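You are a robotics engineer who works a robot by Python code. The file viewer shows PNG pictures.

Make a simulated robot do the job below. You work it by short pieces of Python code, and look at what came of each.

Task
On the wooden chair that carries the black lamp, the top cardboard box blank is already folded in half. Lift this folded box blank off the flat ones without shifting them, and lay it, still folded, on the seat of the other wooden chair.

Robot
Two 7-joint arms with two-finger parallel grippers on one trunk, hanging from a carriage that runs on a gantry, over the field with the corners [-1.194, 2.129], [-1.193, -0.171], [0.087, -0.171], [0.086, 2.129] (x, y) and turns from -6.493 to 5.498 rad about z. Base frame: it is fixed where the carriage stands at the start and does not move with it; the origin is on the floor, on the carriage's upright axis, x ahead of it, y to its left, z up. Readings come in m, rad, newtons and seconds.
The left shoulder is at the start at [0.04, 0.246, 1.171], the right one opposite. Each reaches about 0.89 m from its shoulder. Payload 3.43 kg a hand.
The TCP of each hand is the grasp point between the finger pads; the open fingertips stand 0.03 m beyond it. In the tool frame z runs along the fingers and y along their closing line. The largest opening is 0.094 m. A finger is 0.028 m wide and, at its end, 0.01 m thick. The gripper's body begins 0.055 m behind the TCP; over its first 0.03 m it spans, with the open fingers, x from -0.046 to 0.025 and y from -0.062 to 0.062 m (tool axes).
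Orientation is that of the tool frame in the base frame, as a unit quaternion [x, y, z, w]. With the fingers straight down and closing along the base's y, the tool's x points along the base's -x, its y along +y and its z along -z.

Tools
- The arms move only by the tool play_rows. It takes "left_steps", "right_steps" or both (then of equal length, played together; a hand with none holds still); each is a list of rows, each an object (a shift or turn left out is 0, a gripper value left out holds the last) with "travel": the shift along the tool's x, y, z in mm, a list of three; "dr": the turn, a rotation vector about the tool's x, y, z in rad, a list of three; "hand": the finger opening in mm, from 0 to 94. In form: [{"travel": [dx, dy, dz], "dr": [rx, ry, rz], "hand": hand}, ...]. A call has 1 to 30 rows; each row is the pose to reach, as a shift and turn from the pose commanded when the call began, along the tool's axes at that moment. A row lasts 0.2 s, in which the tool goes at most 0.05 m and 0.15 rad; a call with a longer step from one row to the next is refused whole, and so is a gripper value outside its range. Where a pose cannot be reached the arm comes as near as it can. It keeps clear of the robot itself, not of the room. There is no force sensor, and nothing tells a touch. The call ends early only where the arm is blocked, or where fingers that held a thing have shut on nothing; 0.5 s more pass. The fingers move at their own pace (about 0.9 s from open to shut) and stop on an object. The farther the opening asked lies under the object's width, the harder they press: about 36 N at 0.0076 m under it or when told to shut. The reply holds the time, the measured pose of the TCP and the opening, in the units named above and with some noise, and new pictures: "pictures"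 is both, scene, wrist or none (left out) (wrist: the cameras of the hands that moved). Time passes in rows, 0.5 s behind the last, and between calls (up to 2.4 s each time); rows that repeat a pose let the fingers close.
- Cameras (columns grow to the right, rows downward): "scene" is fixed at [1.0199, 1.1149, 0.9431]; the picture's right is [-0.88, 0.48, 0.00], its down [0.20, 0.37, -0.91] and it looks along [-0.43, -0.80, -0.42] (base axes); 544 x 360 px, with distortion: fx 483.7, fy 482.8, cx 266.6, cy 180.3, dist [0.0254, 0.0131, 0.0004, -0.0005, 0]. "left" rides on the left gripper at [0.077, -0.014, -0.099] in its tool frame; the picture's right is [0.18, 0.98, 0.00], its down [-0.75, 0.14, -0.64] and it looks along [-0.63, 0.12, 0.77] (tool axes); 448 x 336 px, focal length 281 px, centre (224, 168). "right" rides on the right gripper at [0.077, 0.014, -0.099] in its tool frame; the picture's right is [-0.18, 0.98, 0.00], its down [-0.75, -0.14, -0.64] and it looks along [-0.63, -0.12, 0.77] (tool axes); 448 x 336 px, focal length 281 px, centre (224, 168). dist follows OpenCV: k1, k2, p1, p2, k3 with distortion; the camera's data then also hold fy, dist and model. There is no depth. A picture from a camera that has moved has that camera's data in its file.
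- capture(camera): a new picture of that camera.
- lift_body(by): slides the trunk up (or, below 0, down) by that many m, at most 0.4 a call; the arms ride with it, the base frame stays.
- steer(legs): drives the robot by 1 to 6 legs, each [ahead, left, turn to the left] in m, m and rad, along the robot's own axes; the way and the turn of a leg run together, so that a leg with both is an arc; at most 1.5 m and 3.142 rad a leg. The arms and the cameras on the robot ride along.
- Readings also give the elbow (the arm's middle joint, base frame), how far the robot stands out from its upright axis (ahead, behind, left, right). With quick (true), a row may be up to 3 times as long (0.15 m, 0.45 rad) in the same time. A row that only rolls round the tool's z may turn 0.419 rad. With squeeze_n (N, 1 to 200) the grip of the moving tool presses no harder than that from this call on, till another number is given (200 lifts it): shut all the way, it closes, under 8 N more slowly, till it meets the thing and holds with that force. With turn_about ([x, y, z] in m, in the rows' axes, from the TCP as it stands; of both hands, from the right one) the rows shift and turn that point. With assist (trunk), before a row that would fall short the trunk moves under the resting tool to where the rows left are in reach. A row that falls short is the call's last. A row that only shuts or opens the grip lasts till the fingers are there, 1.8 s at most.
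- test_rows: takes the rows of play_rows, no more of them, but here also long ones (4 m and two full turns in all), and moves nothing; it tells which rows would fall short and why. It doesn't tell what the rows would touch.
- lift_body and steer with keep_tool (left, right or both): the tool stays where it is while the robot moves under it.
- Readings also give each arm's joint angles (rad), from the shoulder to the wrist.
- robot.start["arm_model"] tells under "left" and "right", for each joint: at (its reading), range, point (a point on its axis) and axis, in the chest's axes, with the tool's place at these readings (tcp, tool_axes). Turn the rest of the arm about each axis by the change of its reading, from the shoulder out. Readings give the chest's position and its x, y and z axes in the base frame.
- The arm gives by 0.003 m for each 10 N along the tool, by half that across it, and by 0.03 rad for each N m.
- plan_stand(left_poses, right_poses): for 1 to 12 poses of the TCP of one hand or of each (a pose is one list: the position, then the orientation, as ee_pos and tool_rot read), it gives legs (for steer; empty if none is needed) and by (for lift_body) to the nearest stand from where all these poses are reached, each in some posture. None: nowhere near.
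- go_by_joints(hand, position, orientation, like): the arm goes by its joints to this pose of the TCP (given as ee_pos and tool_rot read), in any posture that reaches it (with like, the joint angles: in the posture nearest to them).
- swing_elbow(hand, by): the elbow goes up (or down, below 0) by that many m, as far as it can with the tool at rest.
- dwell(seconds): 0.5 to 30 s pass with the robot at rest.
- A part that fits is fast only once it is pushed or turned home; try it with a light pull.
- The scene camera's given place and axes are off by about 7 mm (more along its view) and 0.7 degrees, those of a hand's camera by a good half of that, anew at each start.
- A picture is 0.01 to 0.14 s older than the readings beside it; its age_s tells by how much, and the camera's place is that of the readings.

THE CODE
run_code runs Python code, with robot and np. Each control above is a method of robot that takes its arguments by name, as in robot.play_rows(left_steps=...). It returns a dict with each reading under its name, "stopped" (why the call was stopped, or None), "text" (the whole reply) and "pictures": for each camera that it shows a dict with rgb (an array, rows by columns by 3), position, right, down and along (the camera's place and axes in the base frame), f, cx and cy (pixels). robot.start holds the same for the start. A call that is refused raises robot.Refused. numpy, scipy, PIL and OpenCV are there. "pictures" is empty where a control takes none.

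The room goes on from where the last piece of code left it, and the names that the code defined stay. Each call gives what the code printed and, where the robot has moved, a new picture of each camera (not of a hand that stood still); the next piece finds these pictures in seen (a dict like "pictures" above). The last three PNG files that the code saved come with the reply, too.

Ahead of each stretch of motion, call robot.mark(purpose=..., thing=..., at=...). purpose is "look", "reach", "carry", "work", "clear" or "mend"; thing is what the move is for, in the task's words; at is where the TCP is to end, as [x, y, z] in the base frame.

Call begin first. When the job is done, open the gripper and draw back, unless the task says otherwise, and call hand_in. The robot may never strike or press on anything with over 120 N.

Request:
begin()

```text
The code runs in /workdir/runs/start0.
t: 0.0
left_ee_pos: [0.3499, 0.3037, 0.6927]
left_tool_rot: [-0.001, 1.0, 0.0, 0.001]
left_gripper_width: 0.0939
left_joint angles: [-0.199, -0.108, 0.269, 2.014, -0.223, -1.798, -0.066]
left_elbow: [0.0045, 0.2185, 0.8328]
right_ee_pos: [0.4629, 0.0147, 0.7425]
right_tool_rot: [0.001, 1.0, 0.0, 0.0]
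right_gripper_width: 0.0939
right_joint angles: [0.29, -0.169, -0.536, 1.518, 0.024, -1.854, 0.536]
right_elbow: [0.1615, -0.1742, 0.8604]
trunk travel left (down, up): [-0.404, 0.377]
robot x, y, heading: [-0.0008, 0.0012, -0.0]
stands out: [0.516, 0.094, 0.366, 0.312]
chest position: [0.0002, -0.0006, 1.1705]
chest axes: [[1.0, 0.0, 0.0], [0.0, 1.0, 0.0], [0.0, 0.0, 1.0]]
at 0 s; pictures: scene, right, left
```

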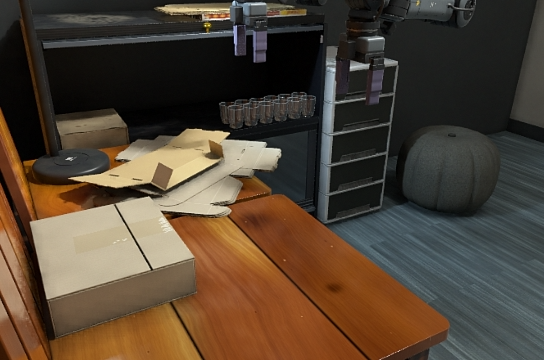

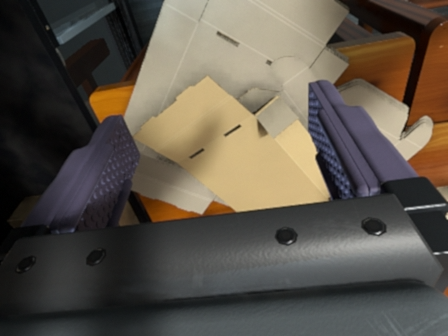

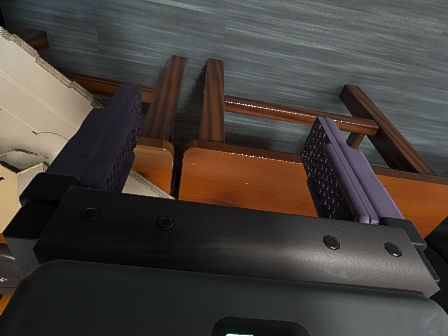

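```python
from PIL import Image
import cv2, json
P=robot.start["pictures"]
for k,v in P.items():
    print(k,{a:(b if a!='rgb' else b.shape) for a,b in v.items()})
print({k:v for k,v in robot.start.items() if k not in('pictures','text')})
def big(p,name,s=3,box=None):
    im=Image.fromarray(np.asarray(p['rgb']).astype(np.uint8))
    if box: im=im.crop(box)
    im=im.resize((int(im.width*s),int(im.height*s)),Image.LANCZOS); im.save(name)
big(P['scene'],'a.png',3)
big(P['scene'],'b.png',6,(20,100,300,240))
big(P['right'],'c.png',3)
```

```text
scene {'position': array([1.0199, 1.1149, 0.9431]), 'right': array([-0.8799,  0.4752,  0.    ]), 'down': array([ 0.2007,  0.3715, -0.9065]), 'along': array([-0.4308, -0.7976, -0.4223]), 'f': 483.7, 'cx': 266.6, 'cy': 180.3, 'fy': 482.8, 'dist': array([ 0.0254,  0.0131,  0.0004, -0.0005,  0.    ]), 'model': 'radial', 'age_s': 0.063, 'rgb': (360, 544, 3)}
right {'position': array([0.3863, 0.0296, 0.8423]), 'right': array([1.836e-01, 9.830e-01, 5.000e-04]), 'down': array([ 0.7533, -0.141 ,  0.6424]), 'along': array([ 0.6316, -0.1176, -0.7664]), 'f': 280.7, 'cx': 224.0, 'cy': 168.0, 'age_s': 0.038, 'rgb': (336, 448, 3)}
left {'position': array([0.2719, 0.2875, 0.7932]), 'right': array([-1.837e-01,  9.830e-01, -8.000e-04]), 'down': array([0.754 , 0.1414, 0.6415]), 'along': array([ 0.6306,  0.1172, -0.7672]), 'f': 280.7, 'cx': 224.0, 'cy': 168.0, 'age_s': 0.02, 'rgb': (336, 448, 3)}
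{'stopped': None, 't': 0.0, 'left_ee_pos': [0.3499, 0.3037, 0.6927], 'left_tool_rot': [-0.001, 1.0, 0.0, 0.001], 'left_gripper_width': 0.0939, 'left_joint angles': [-0.199, -0.108, 0.269, 2.014, -0.223, -1.798, -0.066], 'left_elbow': [0.0045, 0.2185, 0.8328], 'right_ee_pos': [0.4629, 0.0147, 0.7425], 'right_tool_rot': [0.001, 1.0, 0.0, 0.0], 'right_gripper_width': 0.0939, 'right_joint angles': [0.29, -0.169, -0.536, 1.518, 0.024, -1.854, 0.536], 'right_elbow': [0.1615, -0.1742, 0.8604], 'trunk travel left (down, up)': [-0.404, 0.377], 'robot x, y, heading': [-0.0008, 0.0012, -0.0], 'stands out': [0.516, 0.094, 0.366, 0.312], 'chest position': [0.0002, -0.0006, 1.1705], 'chest axes': [[1.0, 0.0, 0.0], [0.0, 1.0, 0.0], [0.0, 0.0, 1.0]], 'arm_model': {'left': {'at': [-0.19949, -0.10891, 0.26878, 2.01394, -0.2241, -1.79821, -0.06667], 'range': [[-1.15192, 2.96706], [-0.40143, 2.56563], [-2.56563, 2.56563], [0.03491, 2.51327], [-1.46608, 1.46608], [-2.00713, 2.00713], [-3.00197, 3.00197]], 'point': [[0.04, 0.1732, 0.0], [0.04, 0.2462, 0.0], [0.02, 0.2351, -0.099], [0.0026, 0.2176, -0.3369], [0.2737, 0.2987, -0.3053], [0.3497, 0.3038, -0.2877], [0.3497, 0.3038, -0.3427]], 'axis': [[0.0, -1.0, 0.0], [0.9802, 0.0, -0.1982], [0.197, 0.1087, 0.9743], [0.281, -0.9584, 0.0501], [-0.2248, -0.0149, 0.9743], [0.0666, -0.9978, 0.0001], [0.0002, 0.0001, 1.0]], 'slides': [False, False, False, False, False, False, False], 'tcp': [0.3497, 0.3038, -0.4777], 'tool_axes': [[-1.0, 0.0001, 0.0002], [0.0001, 1.0, -0.0001], [-0.0002, -0.0001, -1.0]]}, 'right': {'at': [0.29025, -0.16965, -0.53547, 1.51809, 0.02478, -1.85302, 0.53547], 'range': [[-1.15192, 2.96706], [-0.40143, 2.56563], [-2.56563, 2.56563], [0.03491, 2.51327], [-1.46608, 1.46608], [-2.00713, 2.00713], [-3.00197, 3.00197]], 'point':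 [[0.04, -0.1732, 0.0], [0.04, -0.2462, 0.0], [0.0687, -0.229, -0.096], [0.1606, -0.1733, -0.3097], [0.3982, -0.0241, -0.2609], [0.4628, 0.0142, -0.2391], [0.4628, 0.0142, -0.2941]], 'axis': [[0.0, -1.0, 0.0], [-0.9582, 0.0, -0.2862], [0.2821, 0.1688, -0.9444], [0.5305, -0.8476, 0.0069], [0.2396, 0.1421, -0.9604], [0.5102, -0.8601, 0.0], [0.0, 0.0, -1.0]], 'slides': [False, False, False, False, False, False, False], 'tcp': [0.4628, 0.0142, -0.4291], 'tool_axes': [[-1.0, 0.0001, 0.0], [0.0001, 1.0, 0.0], [0.0, 0.0, -1.0]]}}}
at 0 s; pictures: a.png, b.png, c.png
```

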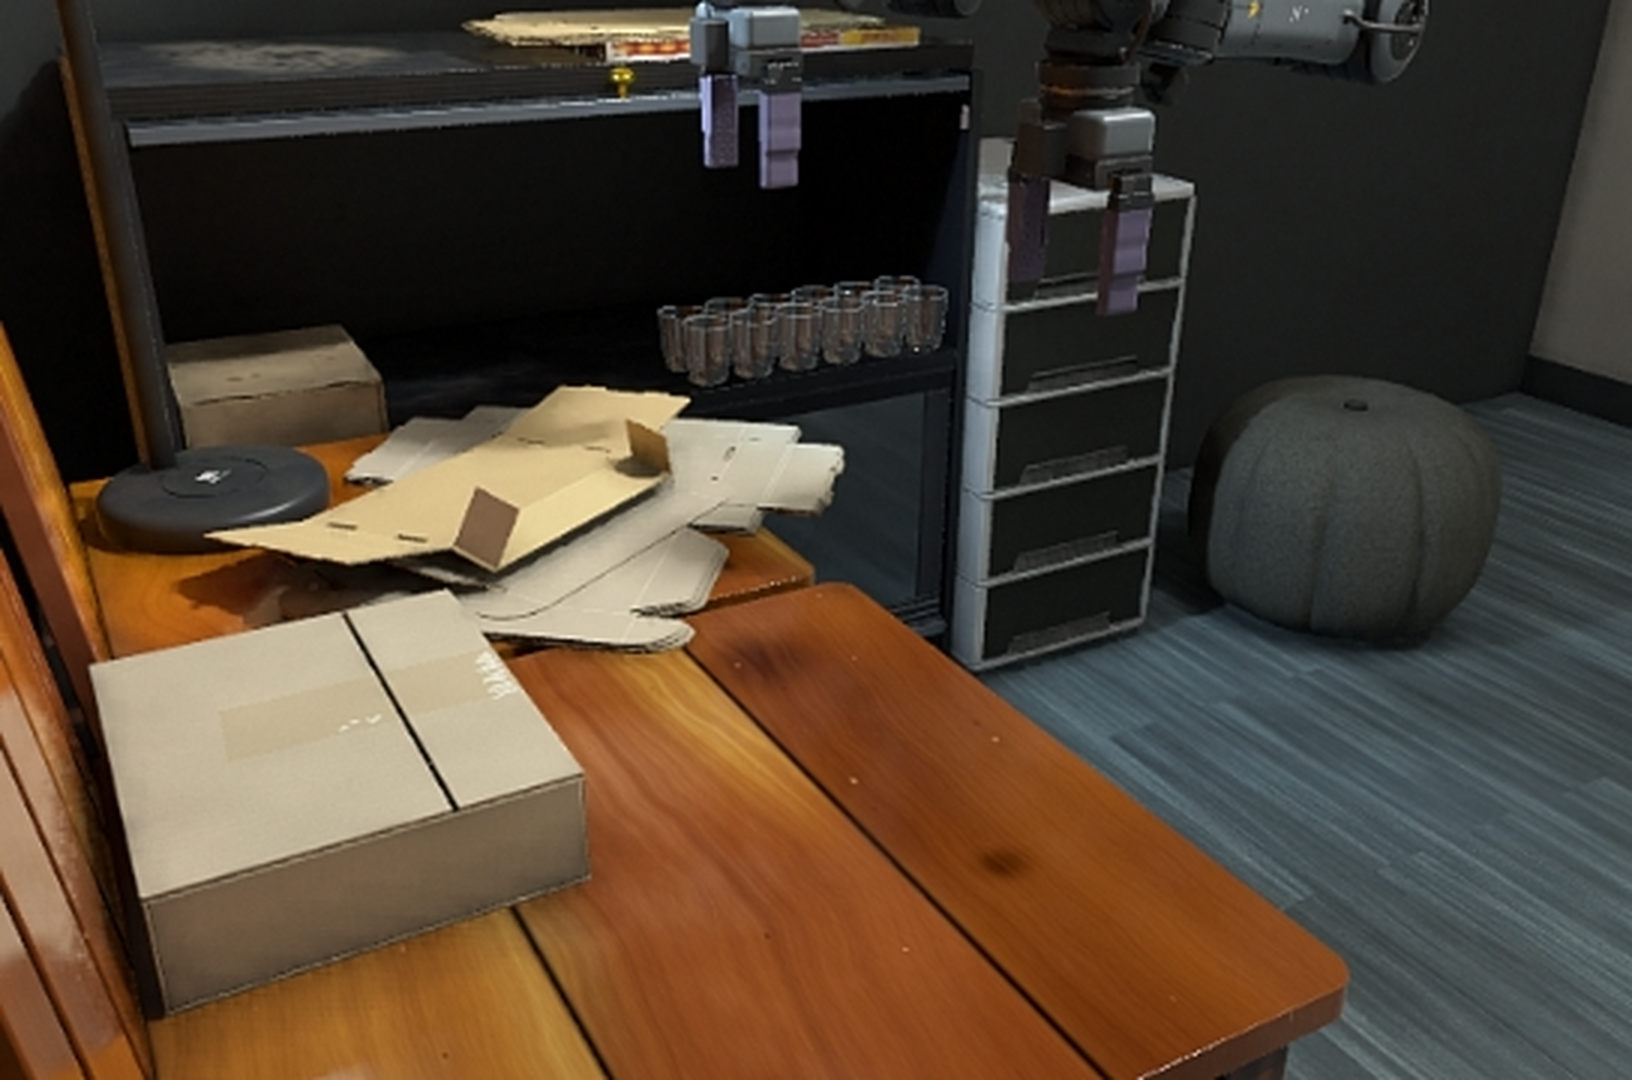

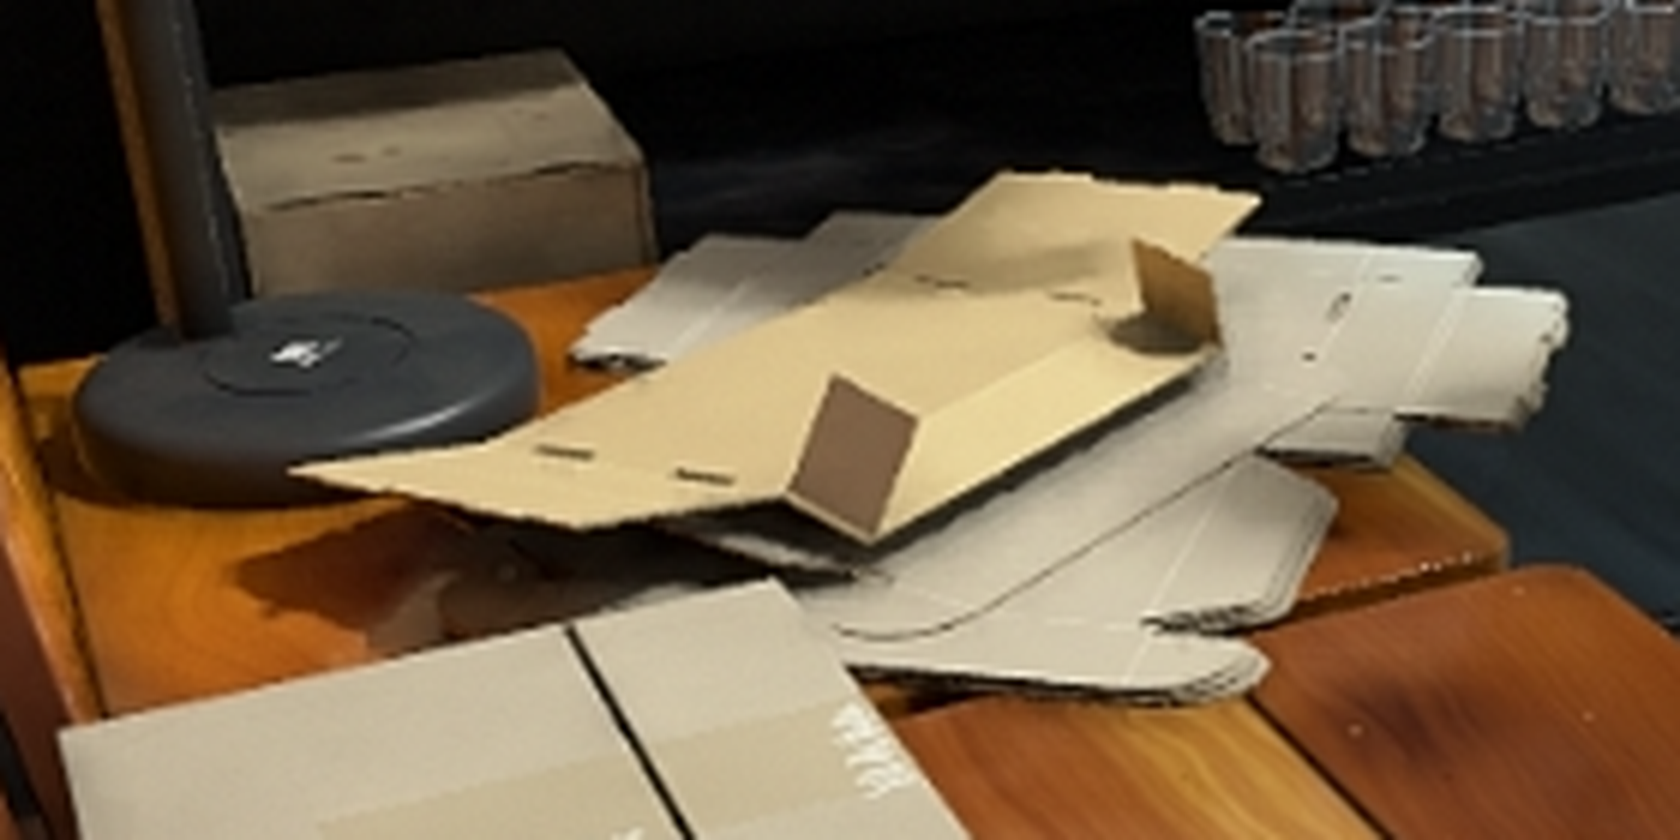

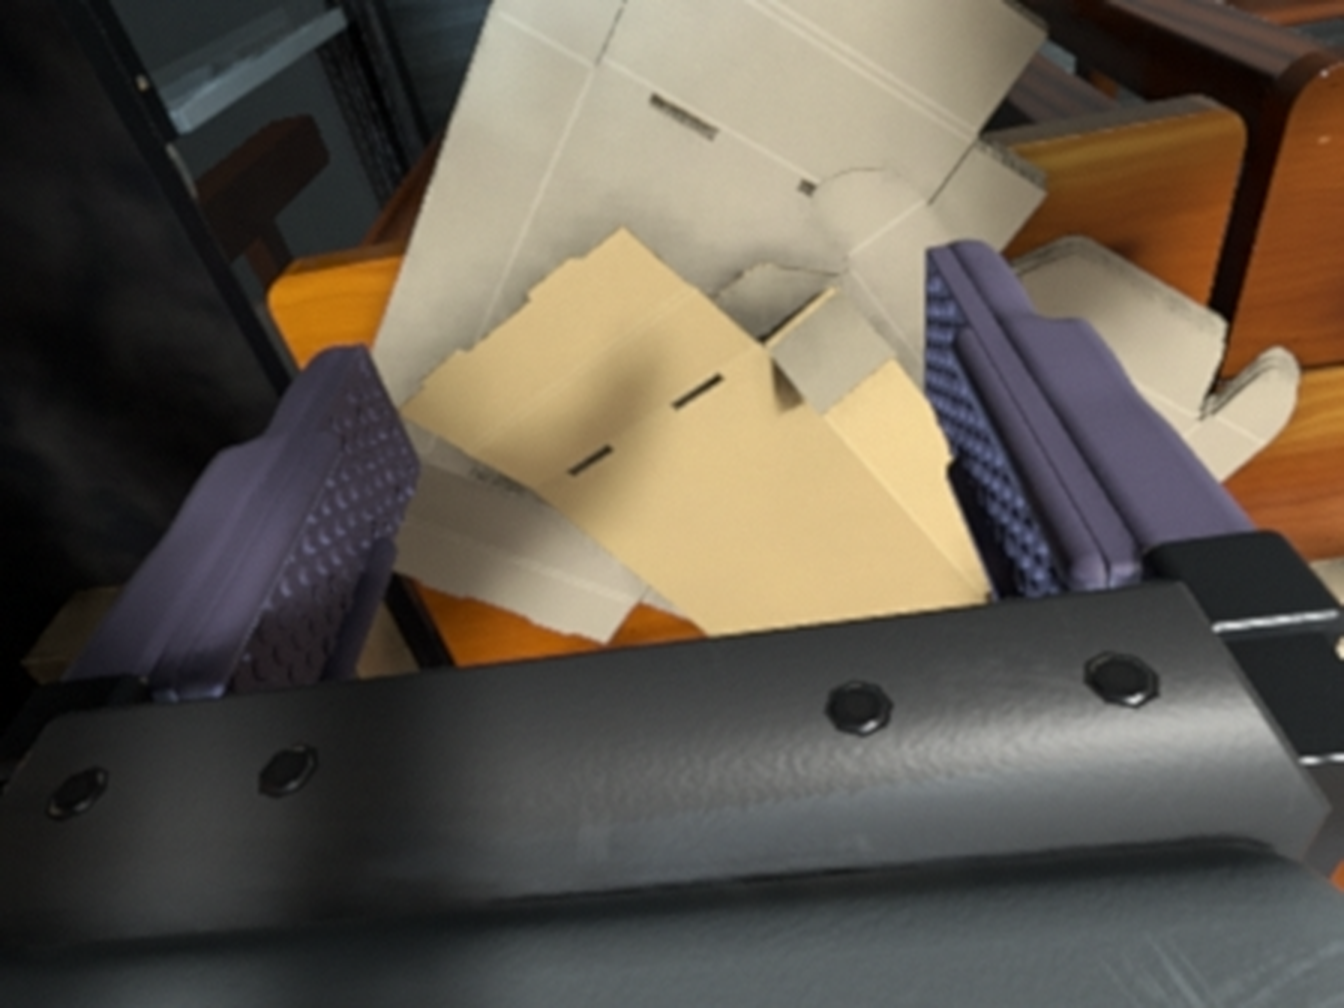

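```python
def ray(p,u,v):
    fx=p['f'];fy=p.get('fy',fx)
    if 'dist' in p:
        K=np.array([[fx,0,p['cx']],[0,fy,p['cy']],[0,0,1]])
        x,y=cv2.undistortPoints(np.array([[[u,v]]],float),K,np.array(p['dist']))[0,0]
    else: x=(u-p['cx'])/fx;y=(v-p['cy'])/fy
    d=np.array(p['along'])+x*np.array(p['right'])+y*np.array(p['down'])
    return np.array(p['position']),d/np.linalg.norm(d)
def tri(*rs):
    A=np.zeros((3,3));b=np.zeros(3)
    for o,d in rs:
        M=np.eye(3)-np.outer(d,d);A+=M;b+=M@o
    X=np.linalg.solve(A,b)
    return X,[float(np.linalg.norm(np.cross(X-o,d))) for o,d in rs]
def onz(r,z):
    o,d=r;return o+d*(z-o[2])/d[2]
def proj(p,X):
    X=np.atleast_2d(X)-np.array(p['position'])
    z=X@np.array(p['along']);x=X@np.array(p['right'])/z;y=X@np.array(p['down'])/z
    if 'dist' in p:
        k1,k2,p1,p2,k3=p['dist'];r2=x*x+y*y;s=1+k1*r2+k2*r2*r2
        x,y=x*s+2*p1*x*y+p2*(r2+2*x*x),y*s+p1*(r2+2*y*y)+2*p2*x*y
    return np.c_[p['cx']+p['f']*x,p['cy']+p.get('fy',p['f'])*y]
np.set_printoptions(precision=4,suppress=True)
S=lambda u,v:ray(P['scene'],20+u/6-.5,100+v/6-.5)
S3=lambda u,v:ray(P['scene'],u/3-.5,v/3-.5)
R3=lambda u,v:ray(P['right'],u/3-.5,v/3-.5)
L1=lambda u,v:ray(P['left'],u,v)
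for n,s,r in [('A',(1260,198),(623,228)),('B',(1003,173),(402,410)),('slot1',(1075,298),(698,391)),('slot2',(942,283),(590,461)),
 ('tabtop1',(1133,240),(822,413)),('tabtop2',(1212,277),(893,360)),('tabbot1',(1143,310),(768,347)),('tabbot2',(1222,350),(835,288)),
 ('flatslot',(1340,305),(683,116)),('flatslot2',(1309,356),(806,187)),('flatcorner',(572,352),(608,642)),('flat ear',(1268,660),(1283,350)),('flat notch',(1145,622),(1203,415)),('chair corner',(1505,535),(1240,115))]:
    print(n,*tri(S(*s),R3(*r)))
print('chair2 corner',*tri(S3(845,585),L1(187,150)))
print(*tri(S3(845,585),R3(1320,70)))
big(P['left'],'c.png',3)
```

```text
A [ 0.5174 -0.0171  0.5084] [0.0042927461771862805, 0.004292746177186173]
B [ 0.5933 -0.1478  0.4924] [0.003924254150403255, 0.003924254150403245]
slot1 [ 0.6144 -0.0014  0.4835] [0.0033224494203690797, 0.003322449420369092]
slot2 [ 0.6529 -0.0675  0.4749] [0.003078617762307299, 0.0030786177623074356]
tabtop1 [0.6082 0.0551 0.5276] [0.0030991181688317807, 0.0030991181688316658]
tabtop2 [0.5895 0.0889 0.5202] [0.0014155466337417157, 0.0014155466337417747]
tabbot1 [0.5959 0.035  0.4866] [0.004905966164058563, 0.004905966164058551]
tabbot2 [0.5754 0.0697 0.4773] [0.0043031434063105075, 0.00430314340631028]
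flatslot [0.4923 0.0125 0.4628] [0.004728044539000241, 0.004728044539000222]
flatslot2 [0.5313 0.0615 0.4634] [0.004344266228860674, 0.004344266228860761]
flatcorner [ 0.8119 -0.0956  0.4631] [0.001595836648420954, 0.0015958366484210233]
flat ear [0.6597 0.2967 0.4597] [0.0029555374845839652, 0.002955537484583878]
flat notch [0.6905 0.2612 0.4656] [0.0034317124681490013, 0.0034317124681489683]
chair corner [0.5364 0.247  0.4589] [0.004414893002137984, 0.004414893002138047]
chair2 corner [0.5282 0.2771 0.4543] [0.0021163659355251767, 0.002116365935525063]
[0.5252 0.2776 0.4551] [0.0045682432093007595, 0.004568243209300742]
at 0 s; pictures: c.png
```

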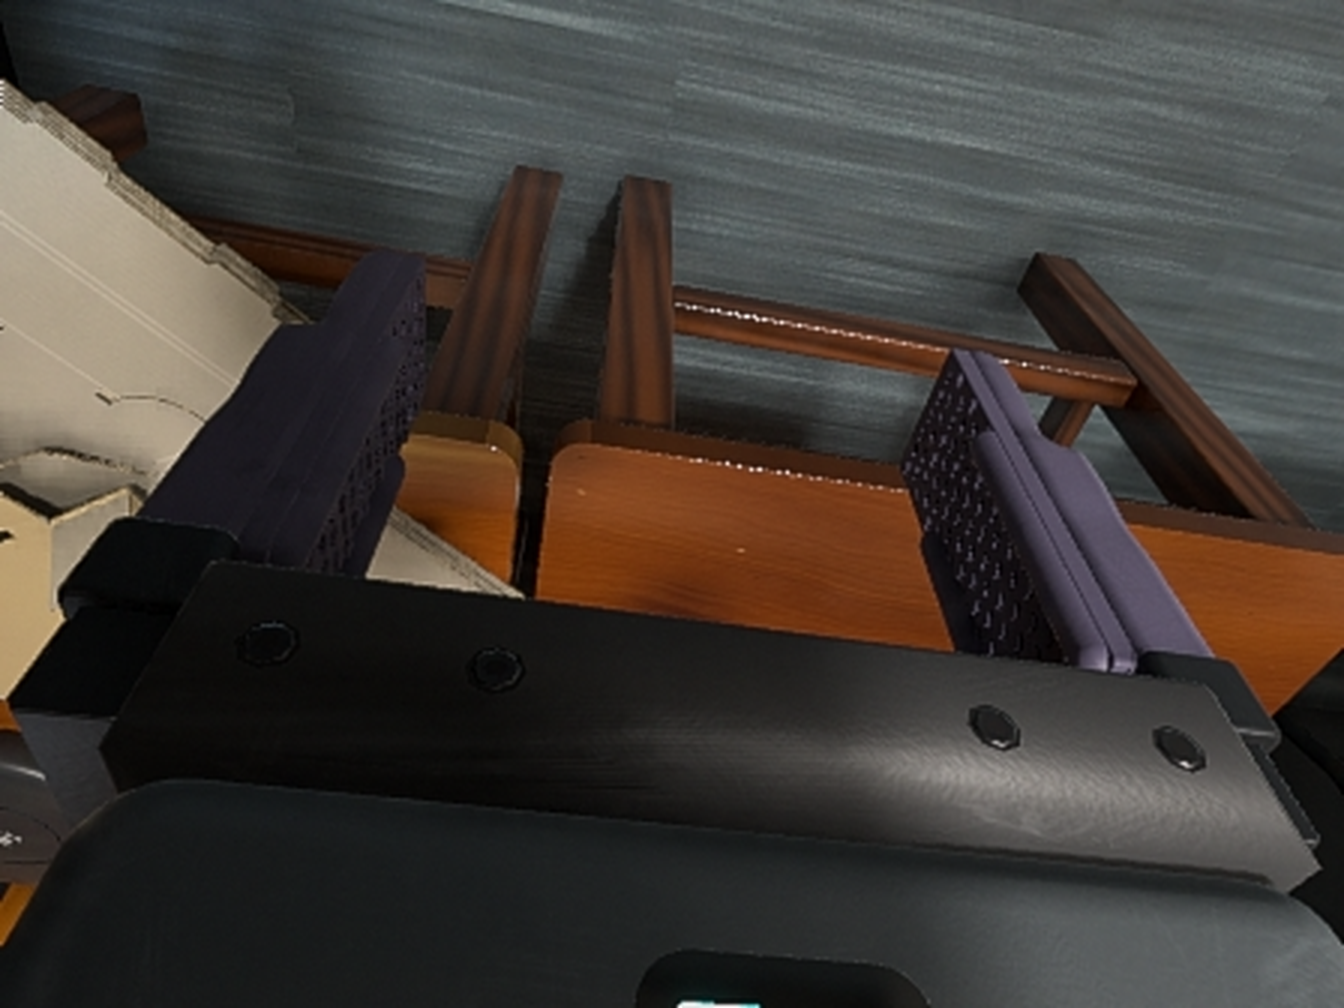

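```python
def avg(cam,n=8):
    ps=[robot.capture(camera=cam)['pictures'][cam] for _ in range(n)]
    p=dict(ps[-1]);p['rgb']=np.mean([q['rgb'].astype(float) for q in ps],0)
    for k in('position','right','down','along'): p[k]=np.mean([q[k] for q in ps],0)
    return p
P0={c:avg(c) for c in('scene','right','left')}
def ortho(p,z,x0=.3,x1=1.15,y0=-.35,y1=.85,s=1000):
    # up = +x, left = +y
    xs=np.arange(x1,x0,-1/s);ys=np.arange(y1,y0,-1/s)
    X,Y=np.meshgrid(xs,ys,indexing='ij')
    uv=proj(p,np.c_[X.ravel(),Y.ravel(),np.full(X.size,z)]).astype(np.float32)
    im=cv2.remap(p['rgb'].astype(np.uint8),uv[:,0].reshape(X.shape),uv[:,1].reshape(X.shape),cv2.INTER_CUBIC)
    im=np.ascontiguousarray(im)
    for x in np.arange(np.ceil(x0*10)/10,x1,.1):
        for y in np.arange(np.ceil(y0*10)/10,y1,.1):
            c=(int((y1-y)*s),int((x1-x)*s));cv2.drawMarker(im,c,(0,255,255),cv2.MARKER_CROSS,8)
            cv2.putText(im,f"{x:.1f},{y:.1f}",(c[0]+3,c[1]-3),0,.35,(0,255,255))
    return im
Image.fromarray(ortho(P0['scene'],.457)).save('a.png')
big(P0['scene'],'b.png',9,(60,120,240,220))
big(P0['right'],'c.png',7,(120,60,340,220))
```

```text
at 0 s; pictures: a.png, b.png, c.png
```

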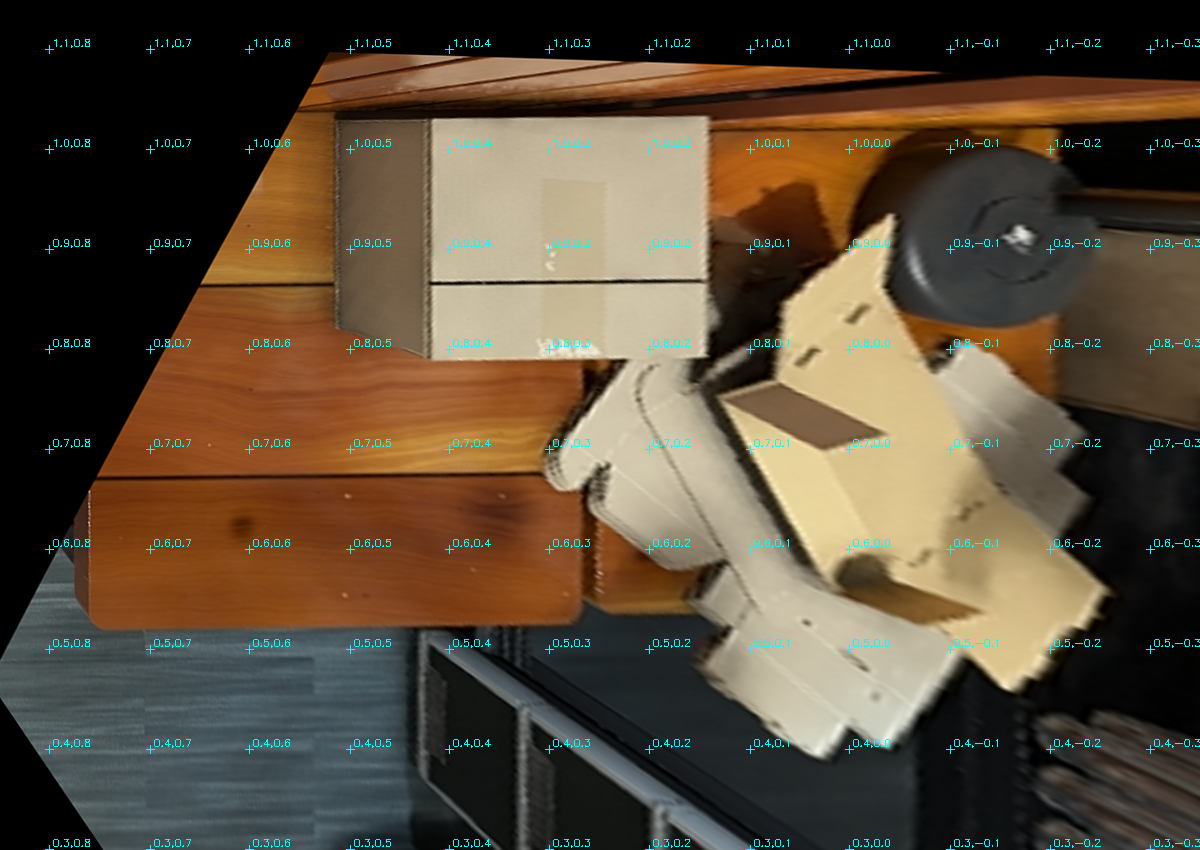

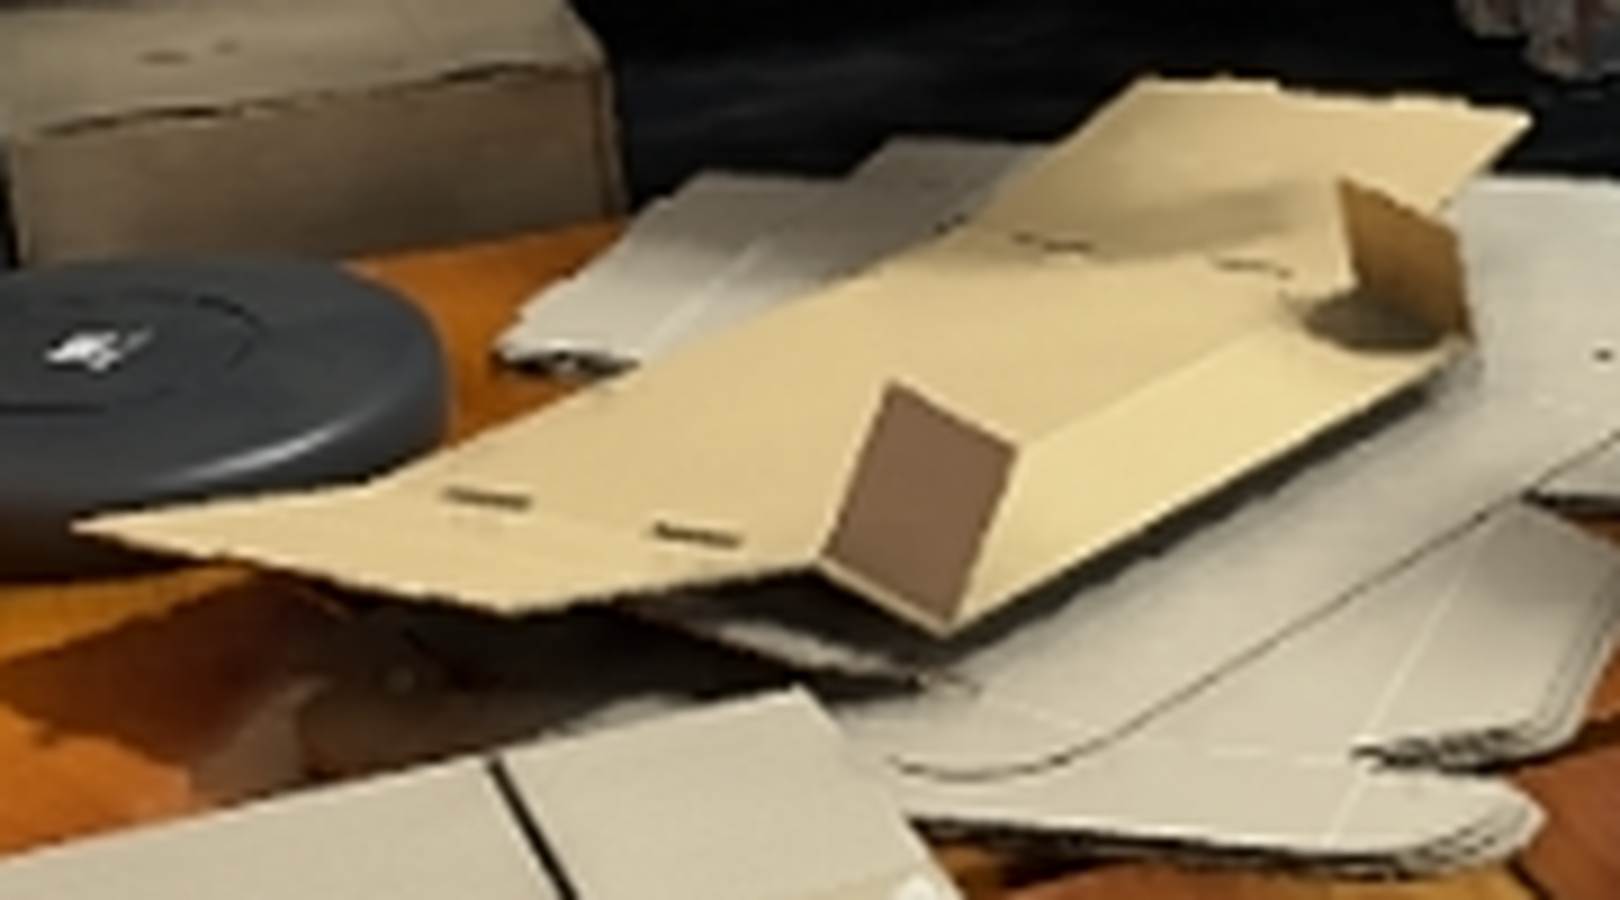

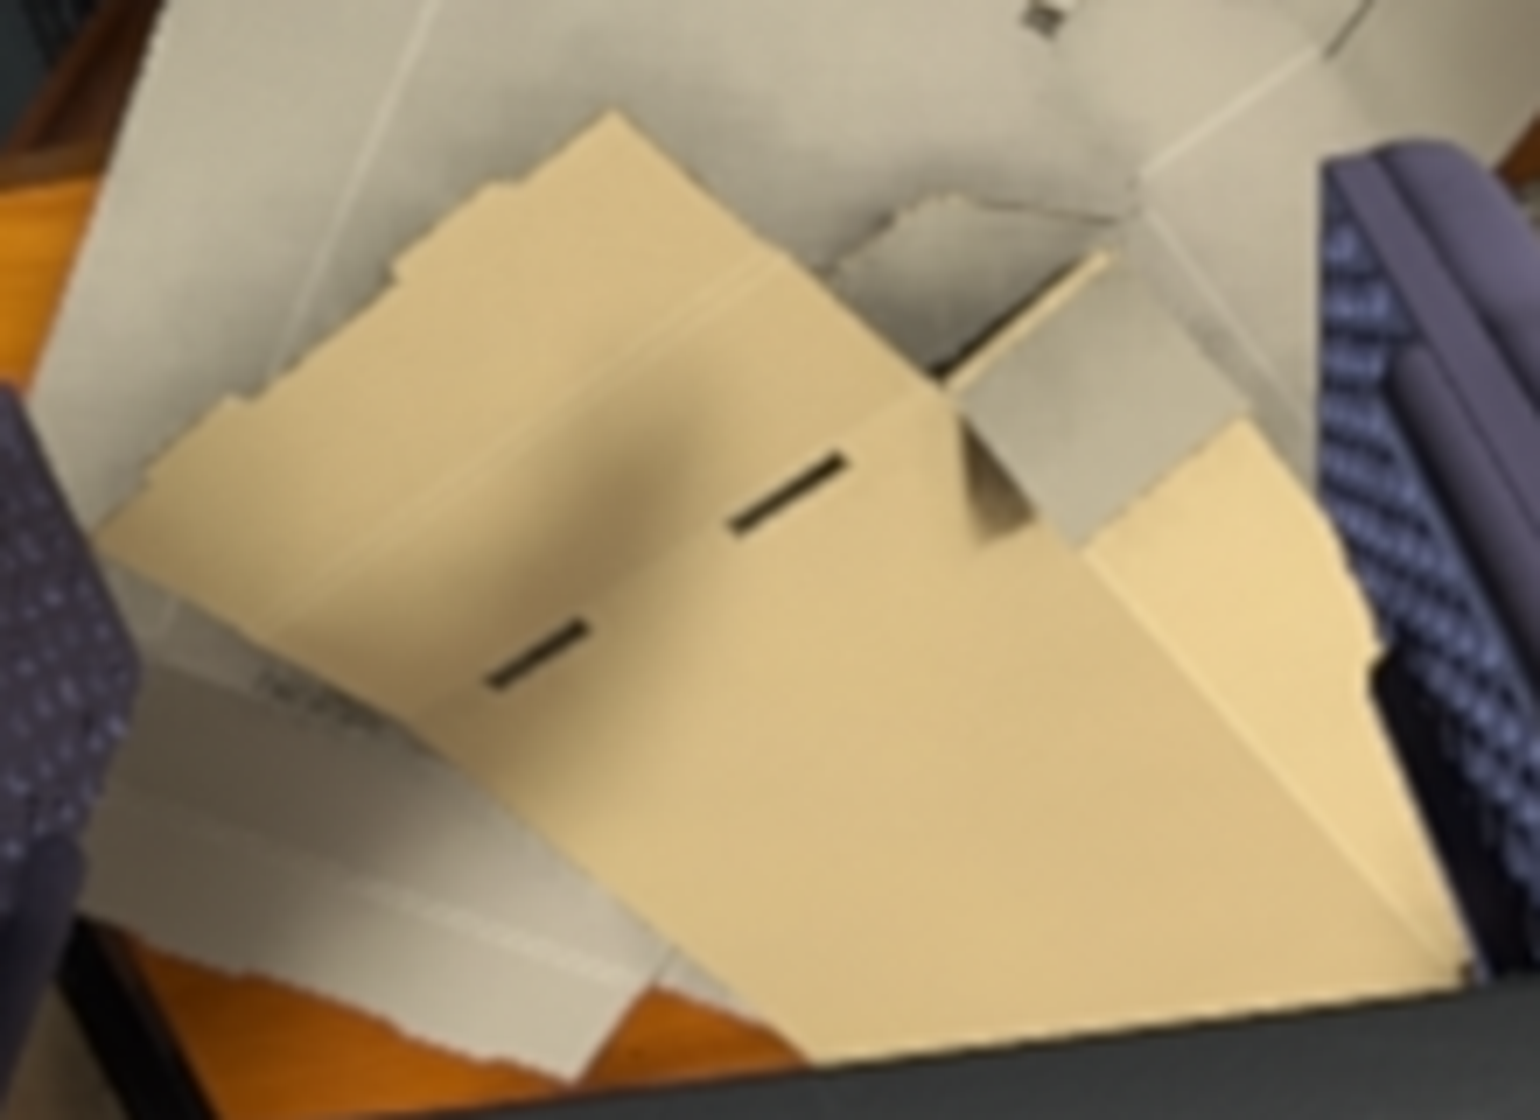

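```python
from scipy.spatial.transform import Rotation as Ro
print('drawer floor',onz(S3(978,670),0),onz(S3(1143,628),0),'cab floor',onz(S3(945,640),0))
def ony(r,y):
    o,d=r;return o+d*(y-o[1])/d[1]
for y in(-.22,-.26,-.3,-.34):
    print(y,'shelf edge scene',ony(S3(950,362),y),ony(S3(700,398),y),'right',ony(R3(110,20),y),ony(R3(290,380),y),'door',ony(S3(968,80),y),ony(S3(130,130),y),'knob',ony(S3(622,75),y))
print('stack outline',[onz(R3(*p),.463) for p in[(495,0),(440,150),(375,345),(1045,30),(985,135),(1047,185)]])
print('seat1 corner',onz(R3(272,290),.455))
print('lower half',[onz(R3(*p),.465) for p in[(755,264),(838,273),(850,255),(925,203),(880,168),(815,205),(500,480)]])
print('tuck edge',[onz(S(*p),.465) for p in[(1340,400),(1000,605),(900,638),(835,628),(860,575)]])
print('box',[onz(S3(*p),.455) for p in[(590,878),(165,1015)]])
# gripper body in the tool frame
Rt=Ro.from_quat(robot.start['right_tool_rot']).as_matrix();pt=np.array(robot.start['right_ee_pos'])
def tl(r): return Rt.T@(r[0]-pt),Rt.T@r[1]
for p in[(1185,583),(60,712),(1330,800),(1280,533),(1145,550),(927,247),(365,347),(975,240)]:
    o,d=tl(R3(*p));print(p,[o+d*(x-o[0])/d[0] for x in(.025,.014,.008)])
big(P0['scene'],'a.png',8,(215,0,420,115))
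g=dict(P0['scene']);g['rgb']=255*(g['rgb']/255)**.5;big(g,'b.png',3)
Image.fromarray(ortho(P0['right'],.464,.3,.95,-.35,.4,1600)).save('c.png')
```

```text
drawer floor [ 0.0428 -0.2131  0.    ] [-0.2208 -0.2011  0.    ] cab floor [ 0.0358 -0.3007  0.    ]
-0.22 shelf edge scene [ 0.1034 -0.22    0.4236] [ 0.4209 -0.22    0.4325] right [ 0.4131 -0.22    0.4334] [ 0.5861 -0.22    0.4468] door [ 0.097 -0.22   0.736] [ 0.9197 -0.22    0.7449] knob [ 0.4903 -0.22    0.7644]
-0.26 shelf edge scene [ 0.076  -0.26    0.4081] [ 0.4029 -0.26    0.4172] right [ 0.4174 -0.26    0.3679] [ 0.6181 -0.26    0.3834] door [ 0.0693 -0.26    0.7298] [ 0.9167 -0.26    0.739 ] knob [ 0.4745 -0.26    0.759 ]
-0.3 shelf edge scene [ 0.0485 -0.3     0.3925] [ 0.385  -0.3     0.4019] right [ 0.4216 -0.3     0.3023] [ 0.6502 -0.3     0.3201] door [ 0.0417 -0.3     0.7236] [ 0.9137 -0.3     0.7331] knob [ 0.4586 -0.3     0.7537]
-0.34 shelf edge scene [ 0.021  -0.34    0.3769] [ 0.367  -0.34    0.3866] right [ 0.4259 -0.34    0.2368] [ 0.6822 -0.34    0.2567] door [ 0.014  -0.34    0.7174] [ 0.9107 -0.34    0.7271] knob [ 0.4427 -0.34    0.7483]
stack outline [array([ 0.4326, -0.0498,  0.463 ]), array([ 0.4823, -0.0913,  0.463 ]), array([ 0.5667, -0.1578,  0.463 ]), array([0.4828, 0.1625, 0.463 ]), array([0.5194, 0.141 , 0.463 ]), array([0.5463, 0.1692, 0.463 ])]
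seat1 corner [ 0.5324 -0.1993  0.455 ]
lower half [array([0.5583, 0.0367, 0.465 ]), array([0.57  , 0.0749, 0.465 ]), array([0.5621, 0.081 , 0.465 ]), array([0.5437, 0.1154, 0.465 ]), array([0.5244, 0.0959, 0.465 ]), array([0.5355, 0.0667, 0.465 ]), array([ 0.6604, -0.122 ,  0.465 ])]
tuck edge [array([0.5446, 0.11  , 0.465 ]), array([0.7326, 0.2196, 0.465 ]), array([0.772 , 0.2269, 0.465 ]), array([0.7897, 0.2088, 0.465 ]), array([0.7693, 0.1726, 0.465 ])]
box [array([0.8217, 0.5118, 0.455 ]), array([1.031 , 0.5117, 0.455 ])]
(1185, 583) [array([ 0.025 ,  0.0445, -0.0548]), array([ 0.014 ,  0.0509, -0.0452]), array([ 0.008 ,  0.0543, -0.04  ])]
(60, 712) [array([ 0.025 , -0.0507, -0.0538]), array([ 0.014 , -0.0646, -0.044 ]), array([ 0.008 , -0.0722, -0.0387])]
(1330, 800) [array([ 0.025 ,  0.0447, -0.0728]), array([ 0.014 ,  0.0511, -0.0671]), array([ 0.008 ,  0.0546, -0.064 ])]
(1280, 533) [array([ 0.025 ,  0.0533, -0.0509]), array([ 0.014 ,  0.0615, -0.0405]), array([ 0.008 ,  0.0659, -0.0348])]
(1145, 550) [array([ 0.025 ,  0.0432, -0.0509]), array([ 0.014 ,  0.0493, -0.0405]), array([ 0.008 ,  0.0526, -0.0348])]
(927, 247) [array([0.025 , 0.04  , 0.0095]), array([0.014 , 0.0454, 0.0328]), array([0.008 , 0.0483, 0.0455])]
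(365, 347) [array([ 0.025 , -0.0402,  0.0084]), array([ 0.014 , -0.0519,  0.0315]), array([ 0.008 , -0.0582,  0.044 ])]
(975, 240) [array([0.025 , 0.0462, 0.0091]), array([0.014 , 0.0529, 0.0323]), array([0.008 , 0.0565, 0.045 ])]
at 0 s; pictures: a.png, b.png, c.png
```

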